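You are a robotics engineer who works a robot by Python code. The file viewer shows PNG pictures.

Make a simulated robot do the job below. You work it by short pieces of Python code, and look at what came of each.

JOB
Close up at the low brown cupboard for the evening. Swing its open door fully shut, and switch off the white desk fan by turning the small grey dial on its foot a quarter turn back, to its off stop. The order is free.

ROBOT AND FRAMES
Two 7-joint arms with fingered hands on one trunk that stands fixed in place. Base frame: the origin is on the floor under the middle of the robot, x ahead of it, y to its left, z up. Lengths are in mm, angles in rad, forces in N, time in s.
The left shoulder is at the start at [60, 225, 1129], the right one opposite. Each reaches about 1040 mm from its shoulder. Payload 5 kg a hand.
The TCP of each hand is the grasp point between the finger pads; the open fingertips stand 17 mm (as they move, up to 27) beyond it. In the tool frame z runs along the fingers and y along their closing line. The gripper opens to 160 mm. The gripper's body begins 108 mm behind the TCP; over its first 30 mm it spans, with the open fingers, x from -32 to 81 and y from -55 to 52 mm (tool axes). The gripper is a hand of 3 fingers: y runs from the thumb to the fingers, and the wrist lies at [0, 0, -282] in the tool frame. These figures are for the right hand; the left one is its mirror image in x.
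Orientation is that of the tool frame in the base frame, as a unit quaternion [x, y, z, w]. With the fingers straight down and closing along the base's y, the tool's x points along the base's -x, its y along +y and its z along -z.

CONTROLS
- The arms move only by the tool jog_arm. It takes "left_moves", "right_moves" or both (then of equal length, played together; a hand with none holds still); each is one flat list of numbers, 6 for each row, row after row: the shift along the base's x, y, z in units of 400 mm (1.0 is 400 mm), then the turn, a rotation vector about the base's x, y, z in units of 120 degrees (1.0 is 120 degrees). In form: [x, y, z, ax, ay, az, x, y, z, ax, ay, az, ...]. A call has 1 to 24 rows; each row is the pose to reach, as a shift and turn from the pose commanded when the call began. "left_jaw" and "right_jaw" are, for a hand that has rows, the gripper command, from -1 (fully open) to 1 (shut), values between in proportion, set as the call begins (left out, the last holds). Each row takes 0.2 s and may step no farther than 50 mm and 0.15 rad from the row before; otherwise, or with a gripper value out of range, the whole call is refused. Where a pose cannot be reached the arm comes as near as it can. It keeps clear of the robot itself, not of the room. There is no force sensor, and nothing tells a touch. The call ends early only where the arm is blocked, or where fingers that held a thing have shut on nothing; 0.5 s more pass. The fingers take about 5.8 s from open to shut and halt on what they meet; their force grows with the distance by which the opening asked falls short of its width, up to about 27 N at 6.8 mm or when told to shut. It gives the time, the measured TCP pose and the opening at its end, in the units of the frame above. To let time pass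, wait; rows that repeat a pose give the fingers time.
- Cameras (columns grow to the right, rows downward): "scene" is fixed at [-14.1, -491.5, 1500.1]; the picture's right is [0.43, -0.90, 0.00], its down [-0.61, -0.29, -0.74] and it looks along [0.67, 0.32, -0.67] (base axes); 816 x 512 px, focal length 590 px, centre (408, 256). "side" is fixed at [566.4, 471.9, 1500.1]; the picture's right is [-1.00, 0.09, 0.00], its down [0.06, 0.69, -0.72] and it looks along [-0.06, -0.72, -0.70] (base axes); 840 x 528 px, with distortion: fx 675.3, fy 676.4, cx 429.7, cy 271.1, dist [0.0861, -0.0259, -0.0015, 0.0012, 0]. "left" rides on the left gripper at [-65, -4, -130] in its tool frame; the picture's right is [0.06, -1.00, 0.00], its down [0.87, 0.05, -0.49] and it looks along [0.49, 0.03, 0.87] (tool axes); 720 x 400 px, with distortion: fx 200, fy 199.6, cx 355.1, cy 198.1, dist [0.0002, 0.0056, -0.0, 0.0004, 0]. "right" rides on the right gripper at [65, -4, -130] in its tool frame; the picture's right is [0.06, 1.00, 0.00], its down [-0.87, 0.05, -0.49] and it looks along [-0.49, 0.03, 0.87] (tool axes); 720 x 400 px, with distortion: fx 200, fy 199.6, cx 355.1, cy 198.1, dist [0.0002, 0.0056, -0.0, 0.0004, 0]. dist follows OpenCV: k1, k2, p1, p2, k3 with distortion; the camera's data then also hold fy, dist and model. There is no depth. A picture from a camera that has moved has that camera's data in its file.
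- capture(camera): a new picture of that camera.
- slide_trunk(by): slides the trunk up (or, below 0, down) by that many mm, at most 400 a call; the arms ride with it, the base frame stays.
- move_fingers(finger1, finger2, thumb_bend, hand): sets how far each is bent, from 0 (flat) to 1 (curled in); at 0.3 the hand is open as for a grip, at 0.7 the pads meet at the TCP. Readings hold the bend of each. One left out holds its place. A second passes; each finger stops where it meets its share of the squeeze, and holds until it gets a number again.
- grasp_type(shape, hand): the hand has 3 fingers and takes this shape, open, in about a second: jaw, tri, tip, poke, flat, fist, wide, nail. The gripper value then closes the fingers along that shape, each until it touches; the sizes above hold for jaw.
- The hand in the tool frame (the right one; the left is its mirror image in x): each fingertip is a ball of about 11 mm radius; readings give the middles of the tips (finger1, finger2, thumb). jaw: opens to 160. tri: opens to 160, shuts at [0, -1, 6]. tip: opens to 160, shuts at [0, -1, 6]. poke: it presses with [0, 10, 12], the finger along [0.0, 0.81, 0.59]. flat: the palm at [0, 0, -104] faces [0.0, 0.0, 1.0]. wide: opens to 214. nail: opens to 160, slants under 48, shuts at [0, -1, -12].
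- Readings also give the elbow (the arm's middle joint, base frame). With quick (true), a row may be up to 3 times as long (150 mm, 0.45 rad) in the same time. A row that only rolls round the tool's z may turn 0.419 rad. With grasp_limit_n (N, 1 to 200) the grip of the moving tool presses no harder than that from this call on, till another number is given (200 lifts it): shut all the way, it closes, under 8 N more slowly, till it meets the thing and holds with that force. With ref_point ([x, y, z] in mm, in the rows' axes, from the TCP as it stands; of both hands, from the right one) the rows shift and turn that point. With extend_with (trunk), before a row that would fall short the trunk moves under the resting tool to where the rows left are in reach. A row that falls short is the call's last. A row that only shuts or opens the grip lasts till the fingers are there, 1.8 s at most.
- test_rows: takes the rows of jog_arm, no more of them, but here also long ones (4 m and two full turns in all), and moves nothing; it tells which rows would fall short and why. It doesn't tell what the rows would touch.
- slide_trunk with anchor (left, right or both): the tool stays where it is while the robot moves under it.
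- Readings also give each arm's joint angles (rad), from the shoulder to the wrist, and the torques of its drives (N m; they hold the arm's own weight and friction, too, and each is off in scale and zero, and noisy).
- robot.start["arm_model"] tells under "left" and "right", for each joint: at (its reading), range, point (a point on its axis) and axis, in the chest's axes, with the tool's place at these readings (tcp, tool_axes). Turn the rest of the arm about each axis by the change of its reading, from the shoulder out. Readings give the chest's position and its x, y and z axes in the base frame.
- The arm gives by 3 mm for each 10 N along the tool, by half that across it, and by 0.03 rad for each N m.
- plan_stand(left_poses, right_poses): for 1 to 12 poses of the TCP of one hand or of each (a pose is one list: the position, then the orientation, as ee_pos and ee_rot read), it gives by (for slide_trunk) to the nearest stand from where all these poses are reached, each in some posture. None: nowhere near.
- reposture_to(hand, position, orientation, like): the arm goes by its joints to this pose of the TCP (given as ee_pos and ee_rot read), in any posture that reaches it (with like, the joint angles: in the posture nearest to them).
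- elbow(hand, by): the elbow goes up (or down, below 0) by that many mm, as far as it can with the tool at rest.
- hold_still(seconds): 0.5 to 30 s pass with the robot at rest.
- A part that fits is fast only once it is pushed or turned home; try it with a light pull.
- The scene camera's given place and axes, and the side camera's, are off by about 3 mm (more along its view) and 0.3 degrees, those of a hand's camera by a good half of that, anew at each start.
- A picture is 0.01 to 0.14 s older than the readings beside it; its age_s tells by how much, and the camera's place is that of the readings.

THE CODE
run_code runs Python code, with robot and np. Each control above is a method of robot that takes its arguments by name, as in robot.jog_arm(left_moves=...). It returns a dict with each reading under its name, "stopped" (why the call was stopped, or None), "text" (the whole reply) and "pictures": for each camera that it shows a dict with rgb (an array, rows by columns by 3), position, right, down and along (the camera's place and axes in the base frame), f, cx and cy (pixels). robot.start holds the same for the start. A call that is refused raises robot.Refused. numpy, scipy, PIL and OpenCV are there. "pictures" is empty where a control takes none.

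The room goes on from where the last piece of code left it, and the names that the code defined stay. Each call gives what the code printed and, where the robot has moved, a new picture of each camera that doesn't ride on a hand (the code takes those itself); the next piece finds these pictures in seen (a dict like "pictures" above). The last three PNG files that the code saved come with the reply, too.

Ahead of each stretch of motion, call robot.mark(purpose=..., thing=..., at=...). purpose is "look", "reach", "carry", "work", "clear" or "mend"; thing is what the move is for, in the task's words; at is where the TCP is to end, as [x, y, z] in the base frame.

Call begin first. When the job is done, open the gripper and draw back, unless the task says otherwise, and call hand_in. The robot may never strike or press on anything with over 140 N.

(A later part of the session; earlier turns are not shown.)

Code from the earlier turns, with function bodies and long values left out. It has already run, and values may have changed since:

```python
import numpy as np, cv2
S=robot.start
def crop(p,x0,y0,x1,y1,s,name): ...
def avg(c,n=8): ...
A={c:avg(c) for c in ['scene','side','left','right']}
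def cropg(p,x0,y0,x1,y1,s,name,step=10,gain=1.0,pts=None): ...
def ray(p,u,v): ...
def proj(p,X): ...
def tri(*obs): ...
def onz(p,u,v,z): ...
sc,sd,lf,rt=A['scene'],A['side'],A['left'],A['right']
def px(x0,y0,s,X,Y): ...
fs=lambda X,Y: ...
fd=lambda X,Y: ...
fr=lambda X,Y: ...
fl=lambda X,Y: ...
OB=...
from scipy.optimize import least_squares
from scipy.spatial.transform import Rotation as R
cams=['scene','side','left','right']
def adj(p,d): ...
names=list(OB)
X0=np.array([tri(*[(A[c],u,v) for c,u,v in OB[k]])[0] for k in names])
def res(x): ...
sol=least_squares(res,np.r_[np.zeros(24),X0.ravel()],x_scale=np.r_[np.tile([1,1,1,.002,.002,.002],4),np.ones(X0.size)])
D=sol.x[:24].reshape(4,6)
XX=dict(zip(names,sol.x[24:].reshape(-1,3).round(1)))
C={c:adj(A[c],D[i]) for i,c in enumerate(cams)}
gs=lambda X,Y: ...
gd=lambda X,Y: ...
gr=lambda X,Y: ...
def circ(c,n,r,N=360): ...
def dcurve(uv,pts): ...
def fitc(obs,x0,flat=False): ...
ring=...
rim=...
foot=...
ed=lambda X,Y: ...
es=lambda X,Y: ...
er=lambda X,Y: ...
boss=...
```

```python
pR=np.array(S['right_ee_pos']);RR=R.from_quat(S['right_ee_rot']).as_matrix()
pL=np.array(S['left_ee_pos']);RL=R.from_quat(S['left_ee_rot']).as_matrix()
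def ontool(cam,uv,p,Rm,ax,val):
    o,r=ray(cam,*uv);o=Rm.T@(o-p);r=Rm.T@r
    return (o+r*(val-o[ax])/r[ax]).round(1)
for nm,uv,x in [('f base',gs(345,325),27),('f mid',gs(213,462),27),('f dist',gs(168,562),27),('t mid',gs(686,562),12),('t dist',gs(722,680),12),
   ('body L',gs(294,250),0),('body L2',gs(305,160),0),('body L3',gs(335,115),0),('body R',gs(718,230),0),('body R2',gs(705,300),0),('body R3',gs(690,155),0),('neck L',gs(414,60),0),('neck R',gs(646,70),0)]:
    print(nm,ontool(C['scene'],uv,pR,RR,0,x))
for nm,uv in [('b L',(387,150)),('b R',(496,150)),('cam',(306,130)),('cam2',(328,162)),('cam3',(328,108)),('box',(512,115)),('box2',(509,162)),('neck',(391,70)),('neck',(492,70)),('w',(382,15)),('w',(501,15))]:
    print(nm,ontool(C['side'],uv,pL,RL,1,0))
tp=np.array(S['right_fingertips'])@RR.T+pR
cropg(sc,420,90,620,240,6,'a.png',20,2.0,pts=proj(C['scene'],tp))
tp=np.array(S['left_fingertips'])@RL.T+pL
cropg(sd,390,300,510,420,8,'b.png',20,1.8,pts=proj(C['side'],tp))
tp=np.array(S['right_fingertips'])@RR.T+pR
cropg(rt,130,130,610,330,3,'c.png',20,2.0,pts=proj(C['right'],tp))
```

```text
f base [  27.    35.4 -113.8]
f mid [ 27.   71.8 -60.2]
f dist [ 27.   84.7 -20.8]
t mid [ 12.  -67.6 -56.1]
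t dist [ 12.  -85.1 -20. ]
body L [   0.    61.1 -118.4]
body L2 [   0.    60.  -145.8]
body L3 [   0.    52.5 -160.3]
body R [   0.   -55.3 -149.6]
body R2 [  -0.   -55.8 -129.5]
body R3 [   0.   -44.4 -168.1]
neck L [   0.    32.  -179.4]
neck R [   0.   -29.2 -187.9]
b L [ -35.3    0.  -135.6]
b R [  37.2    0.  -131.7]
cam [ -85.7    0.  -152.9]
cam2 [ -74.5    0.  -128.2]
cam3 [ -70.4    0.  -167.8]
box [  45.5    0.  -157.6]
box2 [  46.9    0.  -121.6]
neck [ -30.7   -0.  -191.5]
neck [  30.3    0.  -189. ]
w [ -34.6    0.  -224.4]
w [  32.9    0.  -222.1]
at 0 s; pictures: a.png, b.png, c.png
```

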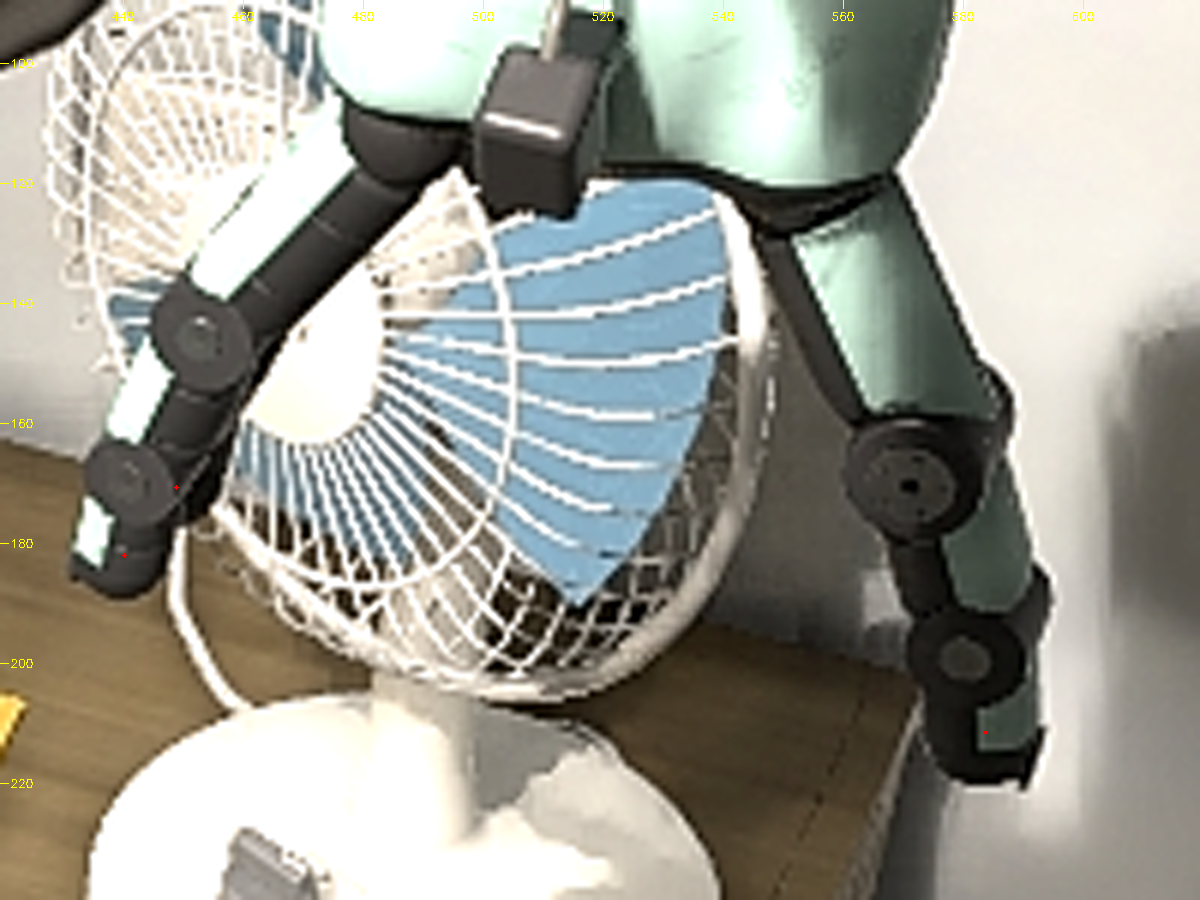

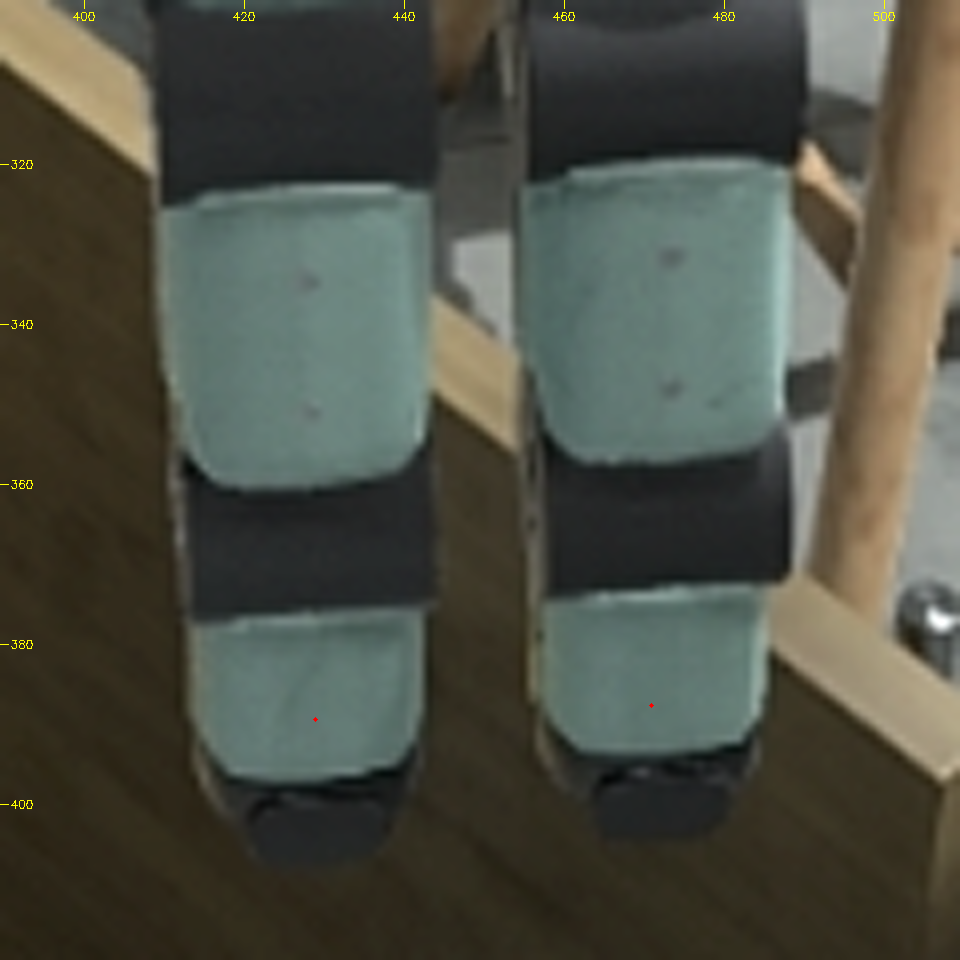

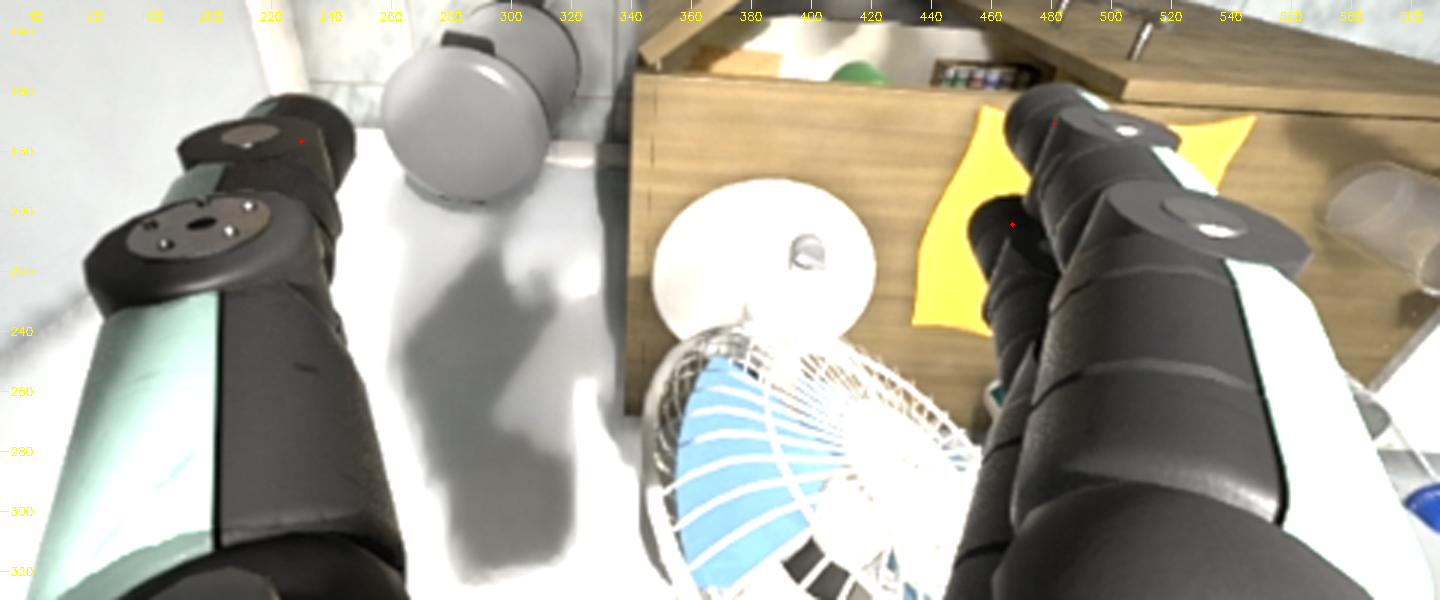

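```python
def finger_chain(ytip,ztip,dist_ang):
    # planar chain, y outward; dist_ang: slant of last link inward (rad)
    B=np.array([36.,-114]);T=np.array([ytip,ztip]);Dj=T-28*np.array([-np.sin(dist_ang),np.cos(dist_ang)])
    d=np.linalg.norm(Dj-B);l1,l2=64,41.5
    d=min(d,l1+l2-0.01);a=(l1*l1-l2*l2+d*d)/(2*d);h=np.sqrt(l1*l1-a*a);u=(Dj-B)/np.linalg.norm(Dj-B)
    M=B+a*u+h*np.array([u[1],-u[0]])
    return B,M,Dj,T
def hand_spheres(op,dist_ang=0.35):
    yt=11.3+op/2;zt=6+10*(1-((yt-51)/40)**2)
    ch=finger_chain(yt,zt,dist_ang);out=[];rad=[15,15,12.5,11]
    for x,s in [(15,1),(-15,1),(0,-1)]:
        for i in range(3):
            for t in np.linspace(0,1,7):
                q=ch[i]*(1-t)+ch[i+1]*t;out.append([x,s*q[0],q[1],rad[i]*(1-t)+rad[i+1]*t+(2 if i<2 else 0)])
    for x in [-16,0,16]:
        for y in [-38,-19,0,20,40]:
            for z in [-124,-136,-148]: out.append([x,y,z,21])
    for z in np.arange(-170,-230,-10): out.append([0,0,z,36])
    for z in [-240,-260,-282]: out.append([0,0,z,52])
    for z in [-128,-140,-152]: out.append([-40,0,z,14])
    for x,z in [(50,-150),(70,-148),(70,-138)]: out.append([x,-4,z,19])
    return np.array(out)
print(finger_chain(15,8,0.35))
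FC=np.array([826.1,-237.5,987.]);FN=np.array([np.cos(2.704),np.sin(2.704),0])
def d_cage(Pw,cons=False):
    v=Pw-FC;a=v@FN;r=np.linalg.norm(v-np.outer(a,FN),axis=1)
    prof=np.array([[45,0],[45,134],[-45,134]]) if cons else np.array([[45,0],[45,35],[39,85],[32,112],[20,128],[5,135],[-25,135],[-45,90]])
    pts=np.c_[a,r];dd=np.array(dcurve(prof.astype(float),pts))
    ins=np.array([cv2.pointPolygonTest(np.r_[prof,[[-45,0]]].astype(np.float32),(float(p[0]),float(p[1])),False)>0 for p in pts])
    return np.where(ins,-dd,dd)
ST=np.array([*onz(C['side'],*gd(495,750),750)[:2]]);print('stem',ST,onz(C['scene'],*gs(355,780),750))
def d_stem(Pw): return np.where(Pw[:,2]<900,np.linalg.norm(Pw[:,:2]-ST,axis=1)-24,999)
K=np.array([802.4,-226.2,785.])
def grip_pose(line_az,theta,dz=0,op=10,zc=785):
    # line_az: azimuth thumb->finger1; theta: lean about that line; dz: finger1 higher than thumb
    yt=11.3+op/2;zt=6+10*(1-((yt-51)/40)**2)
    f=np.array([15,yt,zt+.5]);t=np.array([0,-yt,zt-.5]);l=f-t;L=np.linalg.norm(l);l/=L
    zt_=np.array([0,0,1.]);zt_=zt_-l*(l@zt_);zt_/=np.linalg.norm(zt_);Tt=np.c_[l,zt_,np.cross(l,zt_)]
    e=np.arcsin(dz/L);lw=np.array([np.cos(line_az)*np.cos(e),np.sin(line_az)*np.cos(e),np.sin(e)])
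    side=np.array([-np.sin(line_az),np.cos(line_az),0]);up=np.cross(lw,side)
    zw=-(up*np.cos(theta)+side*np.sin(theta));Tw=np.c_[lw,zw,np.cross(lw,zw)]
    Rm=Tw@Tt.T;return np.array([K[0],K[1],zc])-Rm@((f+t)/2),Rm
def rotK(p,Rm,a,K_=None):
    K_=K if K_ is None else K_
    Q=R.from_rotvec([0,0,a]).as_matrix();return K_+Q@(p-K_),Q@Rm
def clear(p,Rm,op):
    H=hand_spheres(op);W=H[:,:3]@Rm.T+p
    return [round(float((f-H[:,3]).min())) for f in (d_cage(W),d_cage(W,True),d_stem(W),W[:,2]-730)]
for la in [2,10,15]:
  for th in [40,50,60,68]:
    for dz in [0,3]:
        p,Rm=grip_pose(np.radians(la),np.radians(th),dz)
        w=p+Rm@[0,0,-282]
        print(la,th,dz,'az',round(np.degrees(np.arctan2(*(w-K)[[1,0]]))),'reach',round(np.linalg.norm(w-[60,-225,1129])),round(np.linalg.norm((w-[60,-225,1129])[:2])),'open',clear(p,Rm,30),[clear(*rotK(p,Rm,np.radians(a)),10)[:2] for a in (0,20,45,70,95)])
```

```text
(array([  36., -114.]), array([ 49.56536411, -51.45416963]), array([ 24.60113861, -18.30243596]), array([15,  8]))
stem [ 868.5 -264.1] [ 882.7 -248.1  750. ]
2 40 0 az 96 reach 756 747 open [-31, -42, 12, 38] [[-29, -41], [-21, -32], [-11, -25], [0, -18], [7, -14]]
2 40 3 az 101 reach 738 728 open [-28, -40, 15, 36] [[-27, -39], [-20, -34], [-12, -29], [-3, -22], [2, -17]]
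2 50 0 az 95 reach 770 755 open [-19, -28, 16, 38] [[-18, -28], [-10, -23], [0, -18], [11, -11], [18, -5]]
2 50 3 az 99 reach 756 740 open [-20, -29, 17, 36] [[-18, -29], [-12, -24], [-1, -18], [9, -15], [14, -9]]
2 60 0 az 95 reach 787 763 open [-9, -13, 17, 38] [[-8, -13], [0, -12], [12, -9], [20, -1], [24, 3]]
2 60 3 az 97 reach 776 751 open [-10, -15, 17, 36] [[-9, -15], [-1, -14], [12, -12], [19, -4], [21, 0]]
2 68 0 az 94 reach 802 769 open [-1, -1, 17, 37] [[1, -1], [9, -1], [21, 0], [26, 6], [28, 9]]
2 68 3 az 96 reach 794 760 open [-2, -5, 17, 36] [[0, -4], [8, -5], [20, -2], [25, 4], [26, 6]]
10 40 0 az 104 reach 731 722 open [-28, -37, 13, 38] [[-26, -37], [-18, -31], [-8, -25], [4, -19], [0, -11]]
10 40 3 az 109 reach 713 703 open [-26, -36, 15, 36] [[-25, -35], [-18, -30], [-9, -25], [0, -21], [-5, -15]]
10 50 0 az 103 reach 741 725 open [-16, -26, 16, 38] [[-15, -26], [-8, -22], [4, -15], [14, -9], [19, -4]]
10 50 3 az 107 reach 726 709 open [-17, -27, 18, 36] [[-15, -26], [-9, -23], [3, -19], [11, -12], [15, -8]]
10 60 0 az 103 reach 754 729 open [-6, -13, 18, 38] [[-5, -12], [3, -10], [16, -7], [22, 0], [24, 3]]
10 60 3 az 105 reach 743 717 open [-7, -16, 19, 36] [[-6, -16], [3, -14], [15, -8], [20, -3], [22, 0]]
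10 68 0 az 102 reach 767 733 open [3, -1, 19, 37] [[4, -1], [13, -2], [23, 3], [27, 7], [28, 9]]
10 68 3 az 104 reach 759 723 open [1, -5, 20, 36] [[3, -4], [12, -5], [22, 1], [26, 5], [26, 6]]
15 40 0 az 109 reach 715 706 open [-25, -37, 13, 38] [[-24, -37], [-15, -31], [-5, -24], [6, -17], [-4, -17]]
15 40 3 az 114 reach 697 687 open [-25, -35, 14, 36] [[-23, -35], [-16, -28], [-7, -23], [2, -19], [-10, -19]]
15 50 0 az 108 reach 722 706 open [-14, -26, 15, 38] [[-13, -26], [-6, -19], [6, -15], [15, -8], [15, -4]]
15 50 3 az 112 reach 707 690 open [-15, -27, 17, 36] [[-14, -26], [-6, -23], [4, -18], [12, -11], [10, -8]]
15 60 0 az 108 reach 734 708 open [-4, -13, 18, 38] [[-3, -13], [6, -11], [17, -5], [23, 1], [25, 3]]
15 60 3 az 110 reach 722 695 open [-6, -15, 19, 36] [[-4, -15], [6, -12], [16, -7], [20, -2], [22, 0]]
15 68 0 az 107 reach 745 709 open [5, -1, 20, 37] [[6, -1], [16, -1], [24, 4], [28, 8], [28, 9]]
15 68 3 az 109 reach 737 700 open [3, -5, 21, 36] [[5, -4], [15, -5], [23, 2], [26, 5], [26, 6]]
at 0 s; pictures: none, as the robot has not moved
```

```python
ST=np.array([877.,-259.])
FOOT=np.array([860.9,-252.9])
def d_top(W):
    r=np.linalg.norm(W[:,:2]-FOOT,axis=1)
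    dfoot=np.hypot(np.maximum(r-106,0),np.maximum(W[:,2]-748,0))
    dtab=np.linalg.norm(np.c_[np.maximum(649-W[:,0],0),np.maximum(-383-W[:,1],0),np.maximum(W[:,2]-722,0)],axis=1)
    dcl=np.linalg.norm(np.c_[np.maximum(672-W[:,0],0),np.maximum(-105-W[:,1],0),np.maximum(W[:,2]-733,0)],axis=1)
    return np.minimum(np.minimum(dfoot,dtab),dcl)
def clear(p,Rm,op):
    H=hand_spheres(op);W=H[:,:3]@Rm.T+p
    return [round(float((f-H[:,3]).min())) for f in (d_cage(W),d_cage(W,True),d_stem(W),d_top(W))]
for la in [20,30,38]:
  for th in [68,72,75,78]:
        p,Rm=grip_pose(np.radians(la),np.radians(th),0)
        w=p+Rm@[0,0,-282]
        print(la,th,'az',round(np.degrees(np.arctan2(*(w-K)[[1,0]]))),'reach',round(np.linalg.norm(w-[60,-225,1129])),'open',clear(p,Rm,40),[clear(*rotK(p,Rm,np.radians(a)),12)[:2] for a in (0,20,45,70,95)])
print('glass',onz(C['left'],*fl(520,30),722),onz(C['right'],*fr(0,0),722) if 0 else onz(C['right'],*fl(1180,400),722))
print('bottle',onz(C['scene'],382,172,722))
print('cloth',[onz(C['side'],*q,726) for q in [(311,390),(135,405),(103,490)]])
# knob cylinder top edge
cyl=[(C['side'],[ed(*p) for p in [(430,462),(490,450),(545,420),(585,380),(612,330),(595,280),(410,268),(350,315)]]),
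(C['scene'],[es(*p) for p in [(330,378),(370,405),(430,422),(490,420),(550,398),(582,360),(308,335)]])]
print('cyl top',fitc(cyl,[802,-226,772,14],True))
cb=[(C['side'],[ed(*p) for p in [(400,548),(470,556),(550,537),(620,485),(648,415)]]),
(C['scene'],[es(*p) for p in [(292,420),(320,485),(380,517),(460,528),(540,505),(590,445)]])]
print('cyl bottom',fitc(cb,[802,-226,759,14],True))
```

```text
20 68 az 112 reach 723 open [7, -2, 21, 18] [[8, -1], [18, -2], [25, 5], [28, 8], [28, 9]]
20 72 az 112 reach 730 open [11, 3, 22, 18] [[13, 3], [22, 3], [28, 9], [30, 11], [30, 12]]
20 75 az 112 reach 735 open [14, 6, 22, 15] [[17, 7], [25, 7], [30, 11], [32, 14], [32, 14]]
20 78 az 112 reach 740 open [16, 9, 23, 6] [[20, 10], [27, 10], [31, 14], [33, 16], [33, 16]]
30 68 az 122 reach 680 open [11, -2, 22, 18] [[13, -2], [21, 1], [26, 7], [28, 9], [28, 8]]
30 72 az 122 reach 685 open [15, 2, 24, 18] [[18, 3], [25, 6], [29, 10], [30, 12], [30, 11]]
30 75 az 122 reach 690 open [17, 5, 25, 15] [[21, 6], [27, 9], [31, 13], [32, 14], [31, 13]]
30 78 az 122 reach 695 open [19, 8, 27, 6] [[24, 9], [29, 12], [32, 15], [34, 16], [33, 15]]
38 68 az 130 reach 646 open [14, -2, 23, 18] [[17, -2], [23, 3], [27, 8], [28, 9], [24, 7]]
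38 72 az 130 reach 651 open [17, 2, 25, 18] [[21, 3], [27, 7], [29, 11], [30, 12], [29, 10]]
38 75 az 130 reach 655 open [19, 5, 27, 15] [[24, 6], [29, 11], [31, 13], [32, 14], [31, 12]]
38 78 az 130 reach 660 open [20, 9, 28, 6] [[27, 10], [31, 13], [33, 16], [34, 16], [32, 14]]
glass [719.6 267.8 722. ] [753.  290.6 722. ]
bottle [991.9  48.6 722. ]
cloth [array([677. , -98.5, 726. ]), array([909.3, -95.6, 726. ]), array([918.8,  25.1, 726. ])]
cyl top (array([ 802.868, -226.213,  773.374,   14.565]), np.float64(0.62))
cyl bottom (array([ 803.214, -226.192,  759.511,   15.888]), np.float64(0.12))
at 0 s; pictures: none, as the robot has not moved
```

```python
from scipy.spatial.transform import Slerp
from scipy.special import comb
CMD=[np.array([584.5,-354.4,1065.0]),R.from_quat([0,1,0,0]).as_matrix()]
R0=CMD[1].copy()
def rows(poses,cmd=None):
    cmd=cmd or CMD;out=[]
    for p,Rm in poses:
        out+=list((p-cmd[0])/400)+list(R.from_matrix(Rm@cmd[1].T).as_rotvec()/np.radians(120))
    return [float(x) for x in out]
def steps(poses,cmd=None):
    q=[tuple(cmd or CMD)]+list(poses)
    return round(max(np.linalg.norm(a[0]-b[0]) for a,b in zip(q,q[1:])),1),round(max(R.from_matrix(a[1]@b[1].T).magnitude() for a,b in zip(q,q[1:])),3)
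def go(poses,**kw):
    global LAST
    r=robot.jog_arm(right_moves=rows(poses),**kw);LAST=r
    CMD[0],CMD[1]=poses[-1][0].copy(),poses[-1][1].copy()
    print('stopped',r['stopped'],'clock',r['clock'])
    print('pos',r['right_ee_pos'],'err',(np.array(r['right_ee_pos'])-CMD[0]).round(1),'roterr',(R.from_quat(r['right_ee_rot'])*R.from_matrix(CMD[1]).inv()).as_rotvec().round(4))
    for k in ['right_opening','right_fingertips','right_joint angles','right_joint torques','right_elbow','chest position']: print(k,r.get(k))
    return r
def ori(yaw,pitch): return (R.from_euler('z',yaw,degrees=True)*R.from_euler('y',-pitch,degrees=True)).as_matrix()@R0
def bez(cp,t):
    n=len(cp)-1;return sum(comb(n,i)*t**i*(1-t)**(n-i)*np.array(c,float) for i,c in enumerate(cp))
ease=lambda t:0.5-0.5*np.cos(np.pi*t)
def path(cp,Ra,Rb,n,rot=lambda s:s):
    sl=Slerp([0,1],R.from_matrix([Ra,Rb]))
    return [(bez(cp,ease(i/n)),sl(float(np.clip(rot(ease(i/n)),0,1))).as_matrix()) for i in range(1,n+1)]
Hg=np.array([652.,-380.2,0])
def tip2(op):
    yt=11+op/2;return np.array([-15,yt,6+10*(1-((yt-51)/40)**2)])
def door_pose(al,gap=0,s=250,z=672,t2=None):
    a=np.radians(al);u=np.array([-np.sin(a),np.cos(a),0]);m=np.array([-np.cos(a),-np.sin(a),0])
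    f=al/40.4;Rm=ori(28*f,50-14*f)
    return Hg+s*u+(11+gap)*m+[0,0,z]-Rm@(tip2(40) if t2 is None else t2),Rm
def d_door(W,al):
    a=np.radians(al);u=np.array([-np.sin(a),np.cos(a),0]);m=np.array([-np.cos(a),-np.sin(a),0])
    v=W-Hg;su=v@u;sm=v@m
    dd=np.linalg.norm(np.c_[np.maximum(np.maximum(-su,su-397),0),np.maximum(np.maximum(sm,-17-sm),0),np.maximum(W[:,2]-721,0)],axis=1)
    dh=np.linalg.norm(np.c_[su-352,np.maximum(np.maximum(sm-40,-sm),0),np.maximum(W[:,2]-675,0)],axis=1)-7
    return dd,dh
def cdoor(p,Rm,op,al):
    H=hand_spheres(op);W=H[:,:3]@Rm.T+p;dd,dh=d_door(W,al);far=H[:,2]<-35
    return round(float((dd-H[:,3]).min())),round(float((dd-H[:,3])[far].min())),round(float((dh-H[:,3]).min()))
pre=door_pose(40.4,12)
print(pre[0])
P1=path([CMD[0],[490,-330,930],pre[0]+[-55,-40,110],pre[0]],CMD[1],pre[1],20)
print(steps(P1),[cdoor(*q,max(40,160-27.6*0.2*(i+1)),40.4) for i,q in enumerate(P1)])
print(robot.test_rows(right_moves=rows(P1))['text'])
print([cdoor(*door_pose(a),40,a) for a in (40.4,30,20,10,0.3)])
G=grip_pose(np.radians(28),np.radians(75),0,10,785.5)
dend=door_pose(0.3)
seq=[pre]+[door_pose(a) for a in (30,20,10,0.3)]+[(np.array([610,-140,800.]),ori(-15,58)),(G[0]-50*G[1][:,2]+[0,0,5],G[1]),G]+[rotK(*G,np.radians(a)) for a in (20,40,60,80,100)]
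print(robot.test_rows(right_moves=rows(seq))['text'])
print(G)
```

```text
[ 469.28718975 -241.51601753  674.10495064]
(np.float64(35.5), 0.062) [(323, 366, 417), (315, 357, 408), (301, 344, 393), (284, 327, 374), (263, 306, 349), (238, 281, 321), (212, 262, 289), (184, 234, 256), (156, 206, 222), (128, 177, 188), (101, 150, 156), (75, 124, 127), (54, 100, 103), (37, 79, 84), (28, 62, 71), (22, 50, 61), (17, 41, 56), (13, 36, 55), (11, 33, 56), (10, 33, 57)]
every row is in reach
right fingertips at the last pose, as now bent (base frame): [[420.0, -166.0, 659.0], [441.0, -155.0, 677.0], [515.0, -322.0, 670.0]]
[(0, 21, 55), (0, 25, 57), (0, 29, 60), (0, 32, 63), (0, 35, 66)]
every row is in reach
right fingertips at the last pose, as now bent (base frame): [[754.0, -157.0, 816.0], [767.0, -162.0, 842.0], [849.0, -301.0, 755.0]]
(array([ 796.45064739, -222.18880985,  794.25109411]), array([[ 0.2532628 ,  0.84111558,  0.47789386],
       [ 0.41369412,  0.35238478, -0.83945348],
       [-0.87447992,  0.41030422, -0.25871861]]))
at 0 s; pictures: scene, side
```

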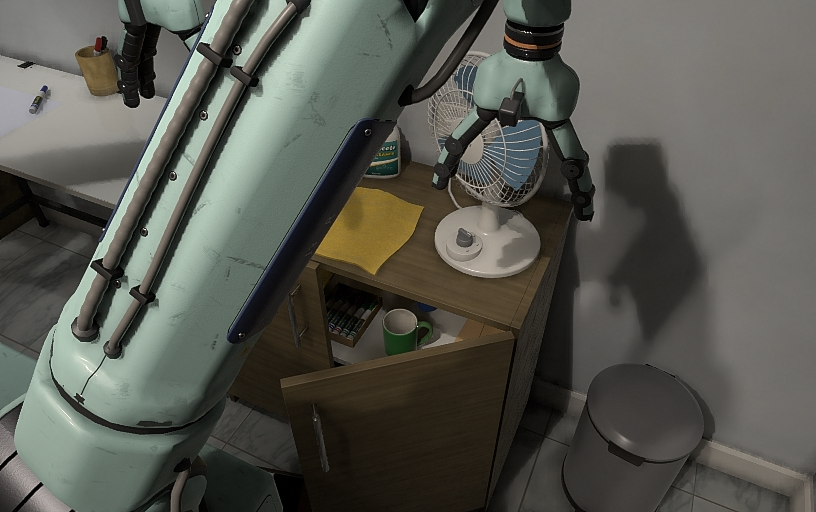

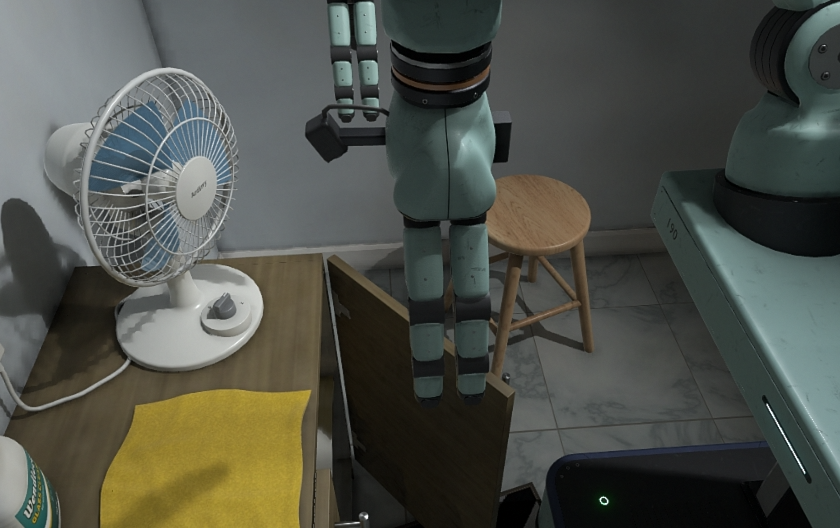

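```python
robot.mark(purpose="reach",thing="open door of the low brown cupboard",at=[float(x) for x in pre[0].round(1)])
r=go(P1,right_jaw=0.5)
h=robot.capture(camera='right')['pictures']['right'];crop(h,0,0,720,400,2,'r.png')
h=robot.capture(camera='left')['pictures']['left'];cropg(h,400,0,660,240,4,'l.png',20,1.3)
```

```text
stopped None clock 5.0
pos [468.7, -241.3, 673.4] err [-0.6  0.2 -0.7] roterr [-0.0007 -0.0004 -0.0026]
right_opening 39.5
right_fingertips [[15.3, 30.1, 6.6], [-14.8, 29.4, 5.6], [-0.1, -32.3, 4.1]]
right_joint angles [0.049, 1.164, -0.51, 2.365, -0.264, -1.227, -1.452]
right_joint torques [-6.98, -19.2, -3.09, 3.24, -0.1, -1.05, 0.35]
right_elbow [441.9, -304.8, 1236.5]
chest position [0.1, -0.7, 1129.0]
at 5 s; pictures: scene, side, r.png, l.png
```

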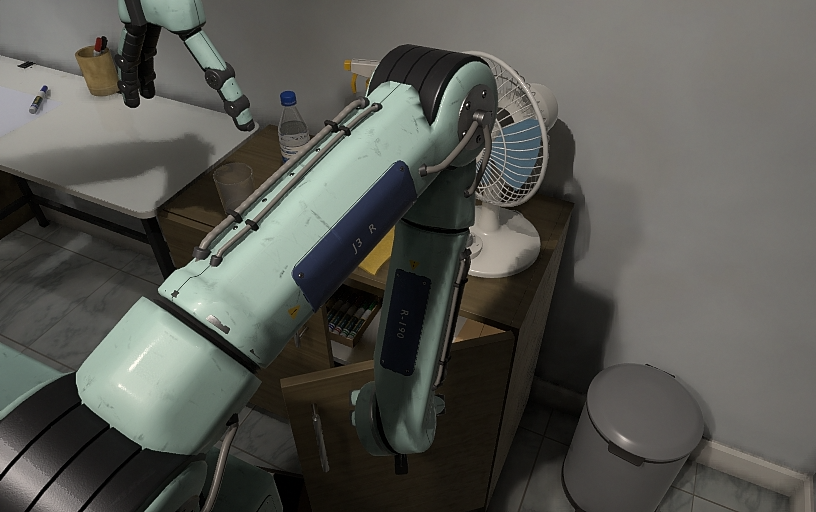

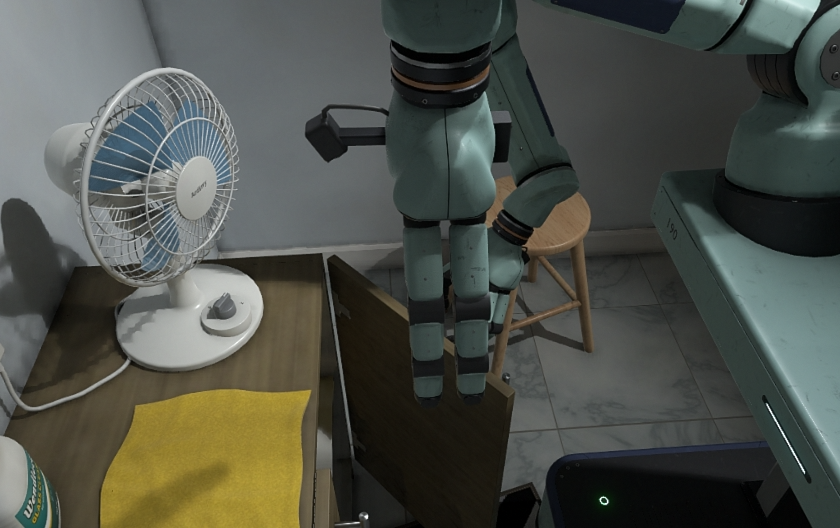

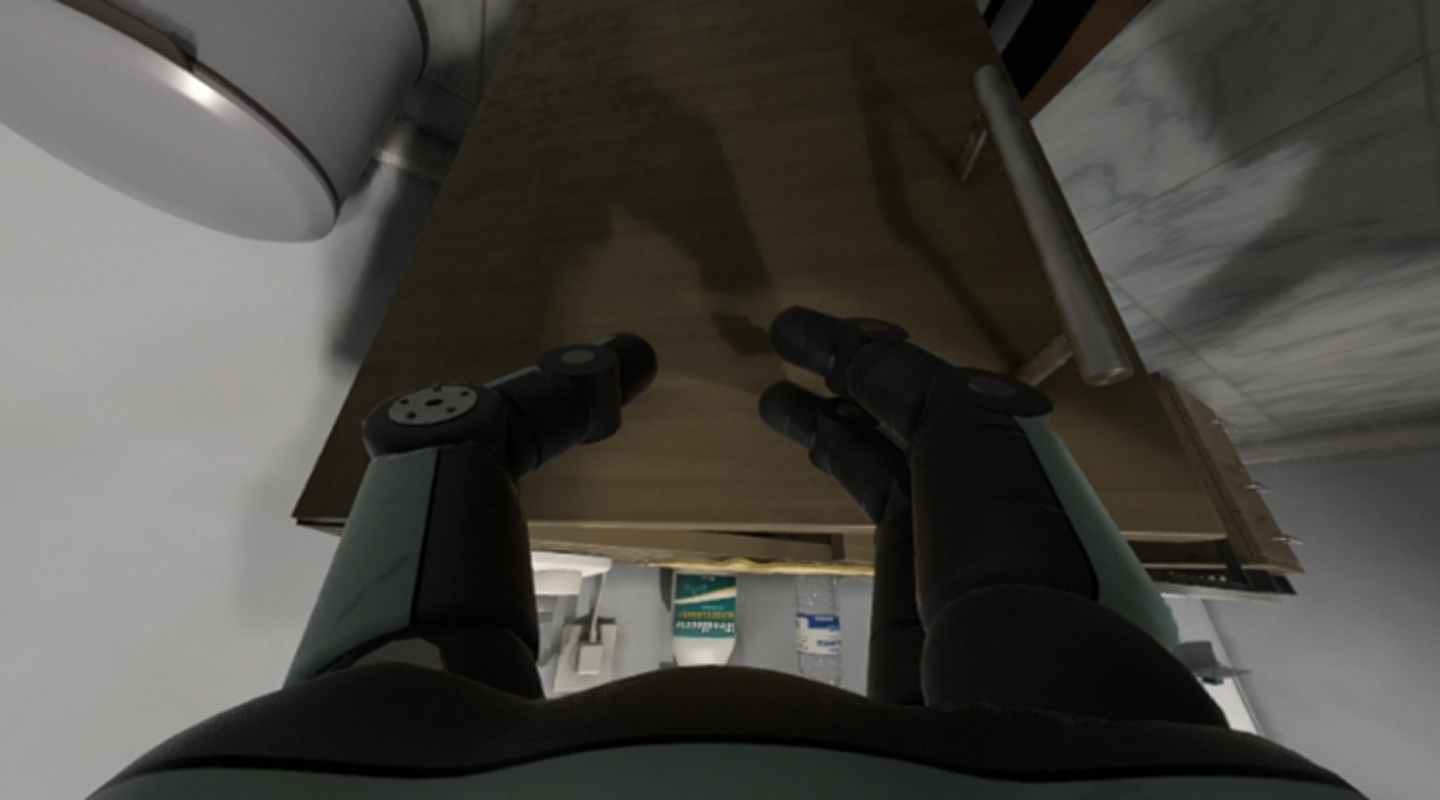

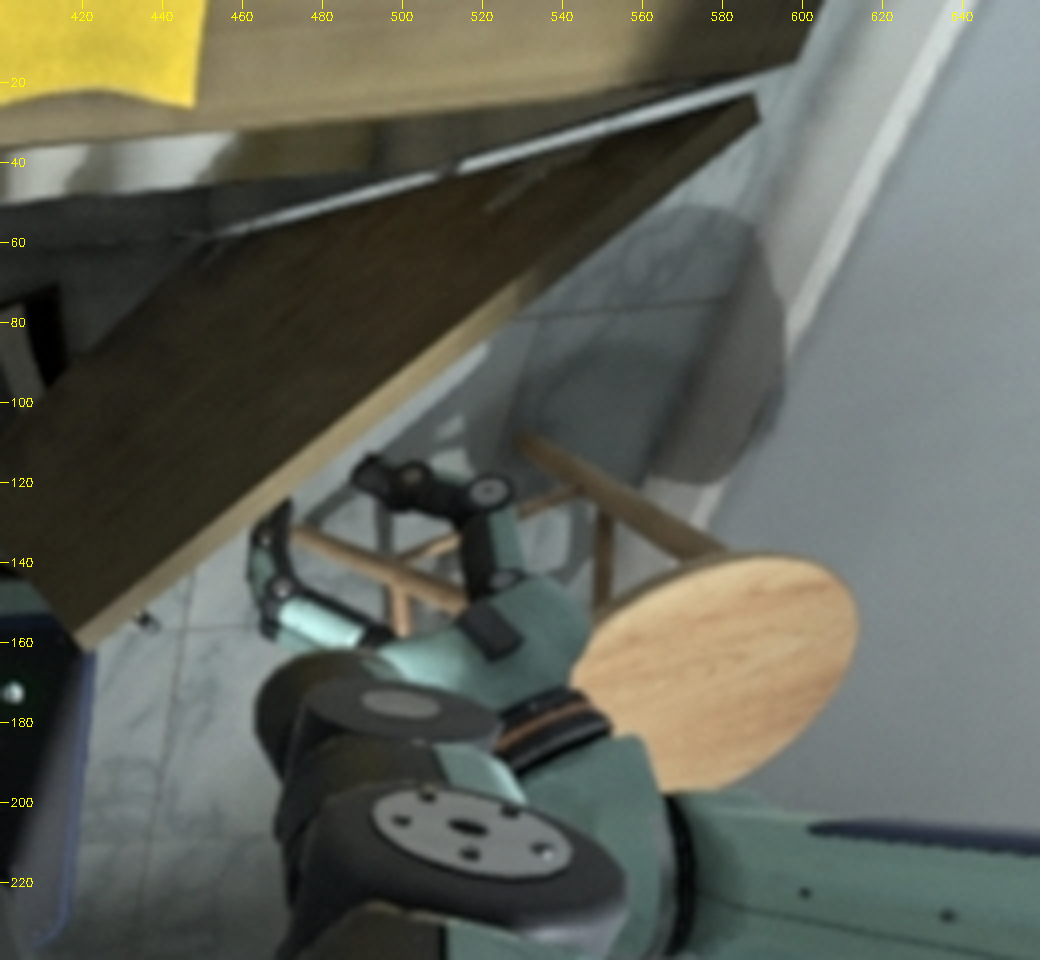

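```python
HR1=avg('right');ST1=LAST
t2=np.array(LAST['right_fingertips'][1])
n=18;P2=[]
a0=44.0
def dp(al,gap=0):
    a=np.radians(al);u=np.array([-np.sin(a),np.cos(a),0]);m=np.array([-np.cos(a),-np.sin(a),0])
    f=al/a0;Rm=ori(28*f,50-14*f)
    return Hg+250*u+(11+gap)*m+[0,0,676]-Rm@t2,Rm
off=CMD[0]-dp(a0)[0];print(off)
for i in range(1,n+1):
    s=ease(i/n);p,Rm=dp(a0+(0.3-a0)*s,-0.8*s);P2.append((p+off*(1-s),Rm))
print(steps(P2),P2[-1][0])
robot.mark(purpose="work",thing="open door of the low brown cupboard",at=[float(x) for x in P2[-1][0].round(1)])
r=go(P2)
B={c:avg(c) for c in cams}
crop(B['right'],0,0,720,400,2,'r.png')
cropg(B['left'],330,0,620,130,5,'l.png',20,1.5)
cropg(B['side'],270,235,420,528,4,'a.png',20,1.6)
```

```text
[-1.45970557 -0.38455993  2.27367721]
(np.float64(15.8), 0.047) [ 626.77320838 -159.70270521  668.2851595 ]
stopped None clock 8.8
pos [620.3, -160.0, 665.8] err [-6.5 -0.3 -2.5] roterr [0.0013 0.0063 0.0127]
right_opening 40.5
right_fingertips [[15.3, 30.1, 6.6], [-14.8, 29.4, 5.6], [-0.1, -32.3, 4.1]]
right_joint angles [-0.098, 1.328, -0.197, 2.082, 0.513, -1.326, -1.358]
right_joint torques [-8.2, -29.38, -2.44, -7.7, 0.15, -3.76, 0.61]
right_elbow [457.8, -215.6, 1195.9]
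chest position [-0.5, 0.3, 1128.7]
at 9 s; pictures: scene, side, r.png, l.png, a.png
```

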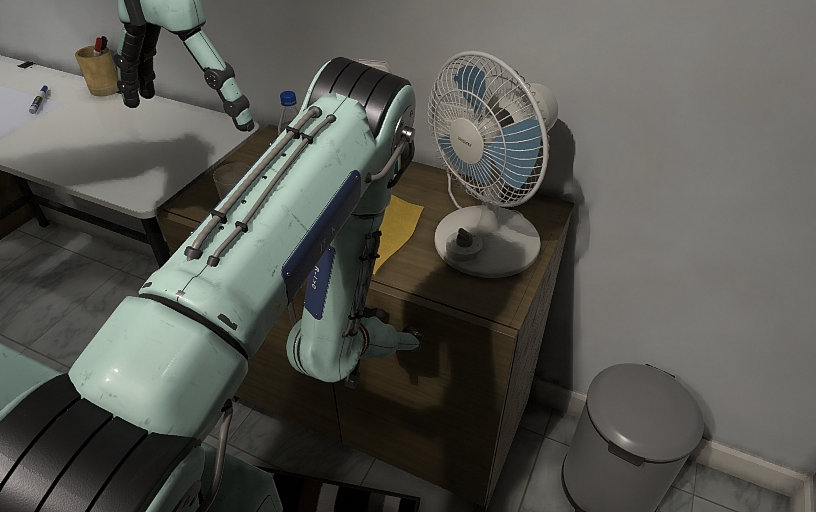

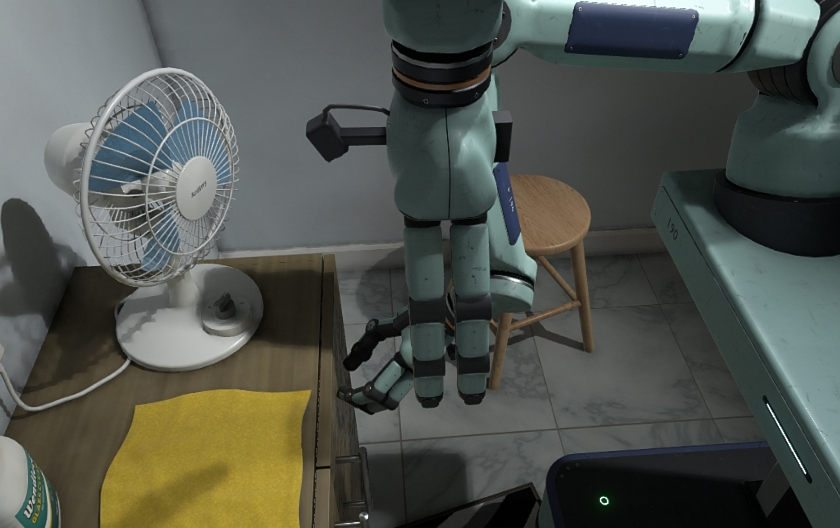

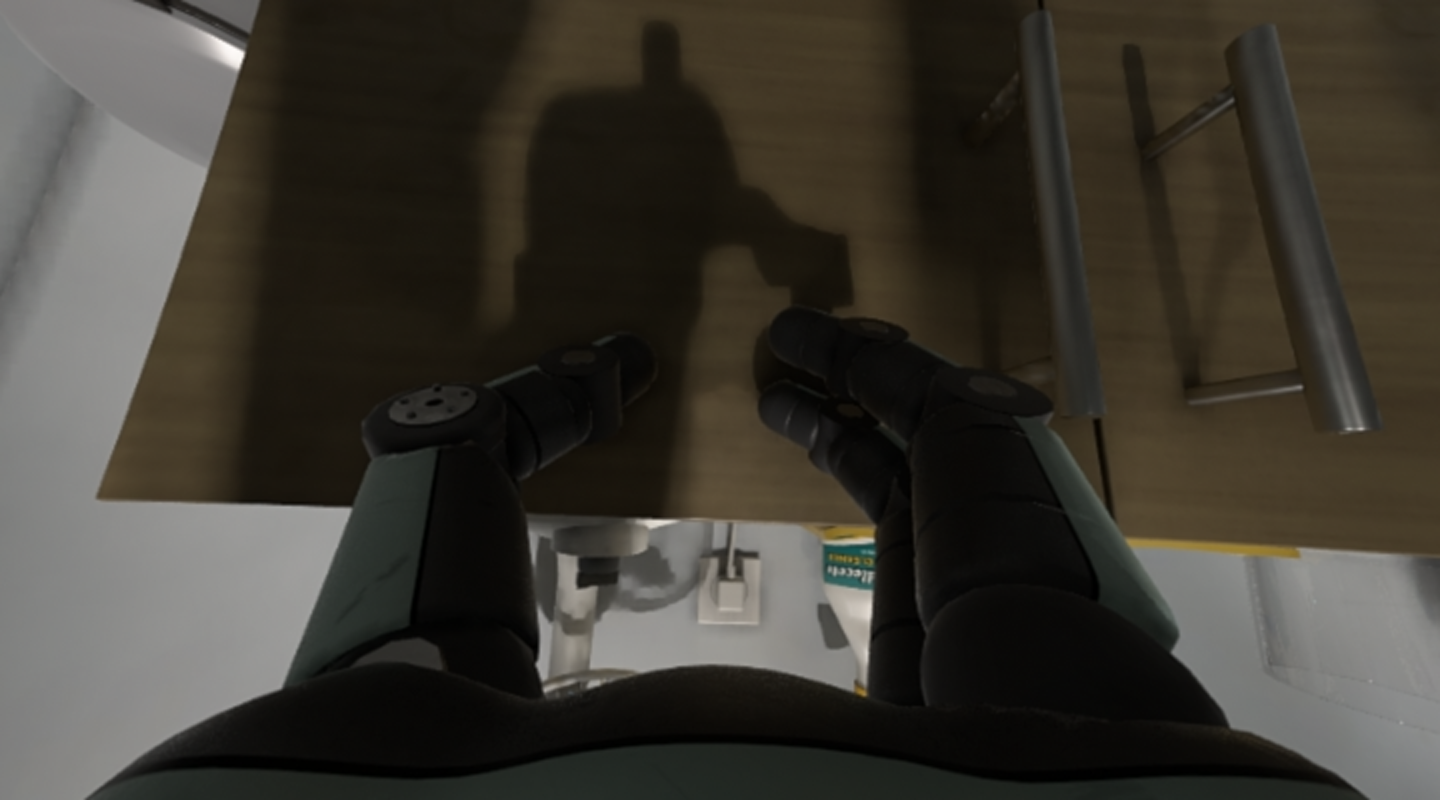

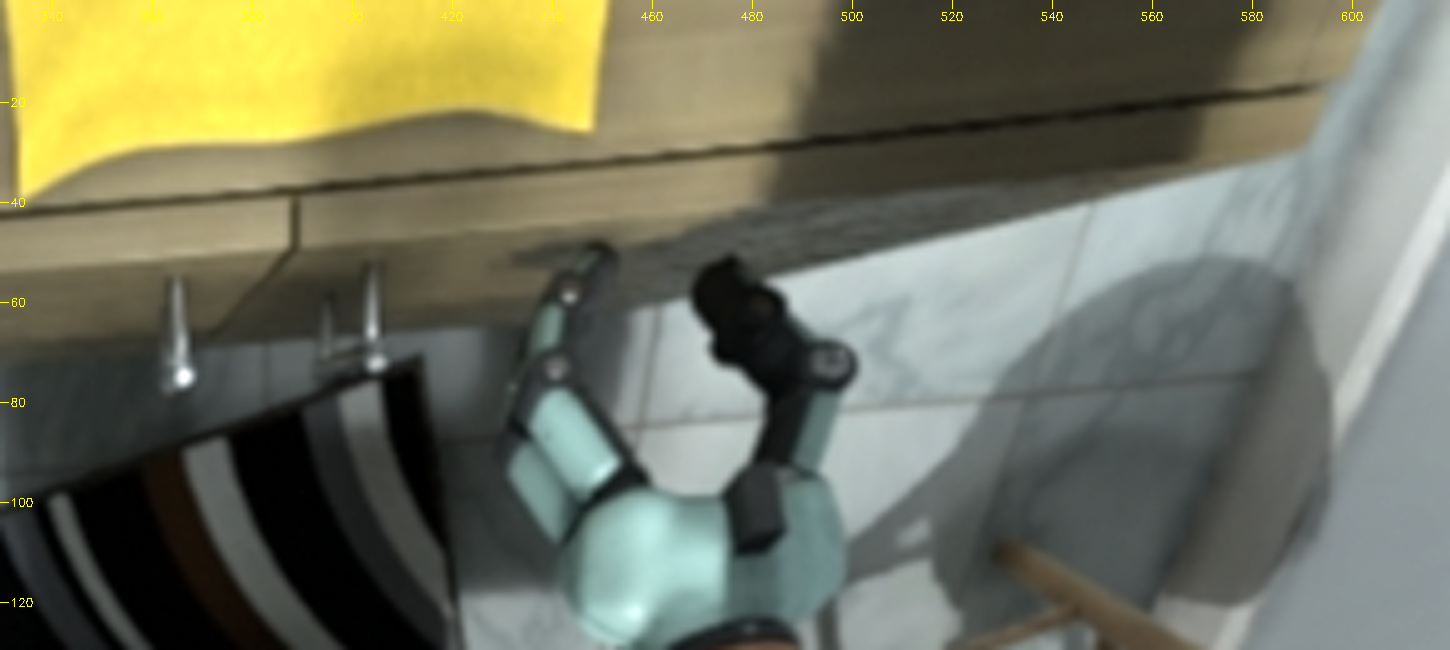

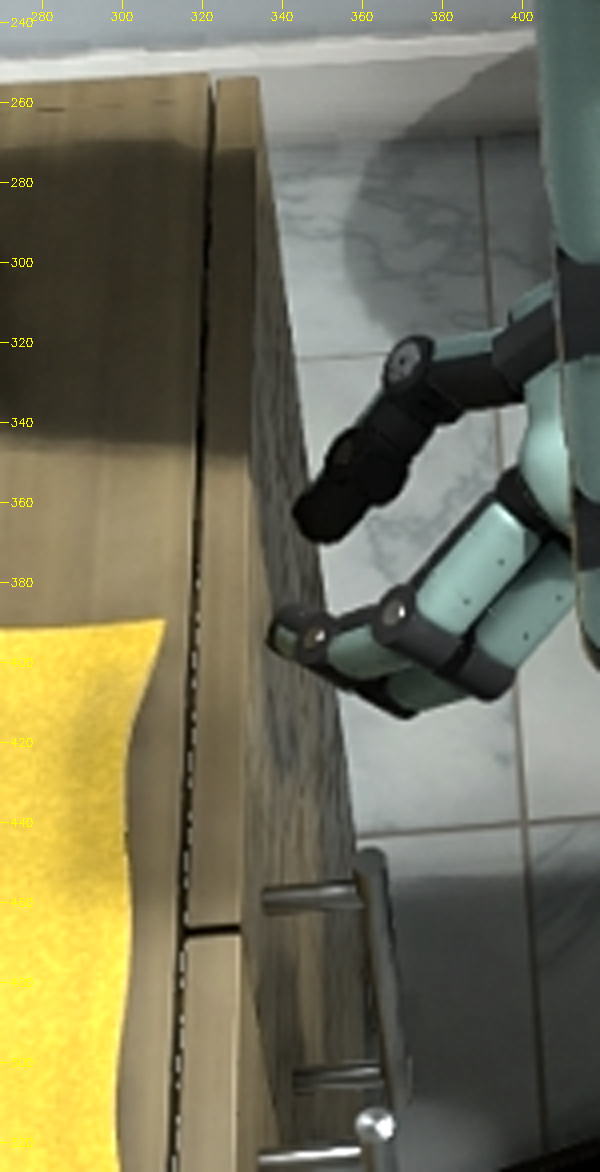

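```python
ST2=LAST
def pose(r,h='right'): return np.array(r[h+'_ee_pos']),R.from_quat(r[h+'_ee_rot']).as_matrix()
p2,R2=pose(ST2)
print({k:v for k,v in B['right'].items() if k not in('rgb','all')}, R2.T@(B['right']['position']-p2), RR.T@(A['right']['position']-pR))
for nm,uv,x in [('f mid',fl(992,388),26.5),('f dist',fl(872,327),26),('f2 dist',fl(848,410),-4),('t mid',fl(434,402),13),('t dist',fl(576,356),12)]:
    print(nm,ontool(B['right'],uv,p2,R2,0,x))
for nm,uv,x in [('open f mid',fl(1062,402),26.5),('f dist',fl(1008,344),26),('t mid',fl(395,408),13),('t dist',fl(425,350),12)]:
    print(nm,ontool(A['right'],uv,pR,RR,0,x))
hd=lambda X,Y:px(270,235,4,X,Y); hl=lambda X,Y:px(330,0,5,X,Y)
CL=adj(B['left'],D[2])
for nm,a,b,x in [('f2 mid',hd(396,611),hl(556,368),-26.5),('f2 dist',hd(314,637),hl(569,293),-26),('t mid',hd(403,360),hl(831,362),-13)]:
    print(nm,ontool(C['side'],a,p2,R2,0,x),ontool(CL,b,p2,R2,0,x))
def ballpts(cam,c,r,N=24):
    v=c-np.array(cam['position']);d=np.linalg.norm(v);v/=d
    return proj(cam,circ(c-v*r*r/d,v,r*np.sqrt(1-r*r/d/d),N))
def circ(c,n,r,N=360):
    n=np.array(n,float);n/=np.linalg.norm(n)
    a=np.cross(n,[0,0,1.]) if abs(n[2])<0.9 else np.cross(n,[0,1.,0]);a/=np.linalg.norm(a);b=np.cross(n,a)
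    t=np.linspace(0,2*np.pi,N);return np.array(c)+r*(np.outer(np.cos(t),a)+np.outer(np.sin(t),b))
def knobpts(K_,ang,N=24):
    a=np.array([np.cos(ang),np.sin(ang),0]);b=np.array([-a[1],a[0],0]);z=np.array([0,0,1.])
    pts=[K_+a*s+b*t for s in np.linspace(-14,14,8) for t in(-3.4,3.4)]
    return np.r_[pts,circ(K_-12*z,z,14.7,N),circ(K_-26*z,z,15.5,N),circ(K_-26.3*z,z,34.7,2*N)]
tp=np.array(ST2['right_fingertips'])@R2.T+p2
cam=B['right']
pts=np.r_[np.vstack([ballpts(cam,t,11) for t in tp]),proj(cam,knobpts(K,np.radians(-115)))]
cropg(cam,255,135,460,320,6,'a.png',20,3.0,pts=pts)
cropg(B['side'],325,335,395,420,10,'b.png',10,2.0,pts=np.vstack([ballpts(C['side'],t,11) for t in tp]))
cropg(B['left'],425,35,505,100,12,'c.png',10,2.0,pts=np.vstack([ballpts(CL,t,11) for t in tp]))
print(tp)
print('door corners seen',fl(97,498),proj(cam,[652,-380.2,720]),proj(cam,[649.6,16,719]))
```

```text
{'position': array([ 479.8, -166.6,  700.8]), 'right': array([-0.0564,  0.9974, -0.0456]), 'down': array([0.187 , 0.0554, 0.9808]), 'along': array([ 0.9807,  0.0467, -0.1896]), 'f': 200.0, 'cx': 355.1, 'cy': 198.1, 'fy': 199.6, 'dist': array([ 0.0002,  0.0056, -0.    ,  0.0004,  0.    ]), 'model': 'radial', 'age_s': 0.119} [  64.58859803   -4.29342759 -129.68689018] [  64.1507439    -5.12805074 -130.37194926]
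f mid [ 26.5  60.4 -51.5]
f dist [ 26.   47.4 -12.5]
f2 dist [ -4.   47.  -12.3]
t mid [ 13.  -66.7 -48. ]
t dist [ 12.  -43.1 -15.4]
open f mid [ 26.5  70.7 -57.7]
f dist [ 26.   82.7 -22.3]
t mid [ 13.  -73.5 -53.1]
t dist [ 12.  -87.8 -19.3]
f2 mid [-26.5  58.9 -50.5] [-26.5  59.1 -48.6]
f2 dist [-26.   47.6 -10. ] [-26.   47.8 -10.3]
t mid [-13.  -68.2 -47.8] [-13.  -67.2 -48. ]
[[ 614.91084442 -129.96045756  649.91784359]
 [ 633.69053805 -130.39178474  673.46857743]
 [ 624.00289774 -192.24103731  663.17053965]]
door corners seen (48.0, 248.5) [[ 60.03064419 249.74764041]] [[556.94588673 268.12511469]]
at 9 s; pictures: a.png, b.png, c.png
```

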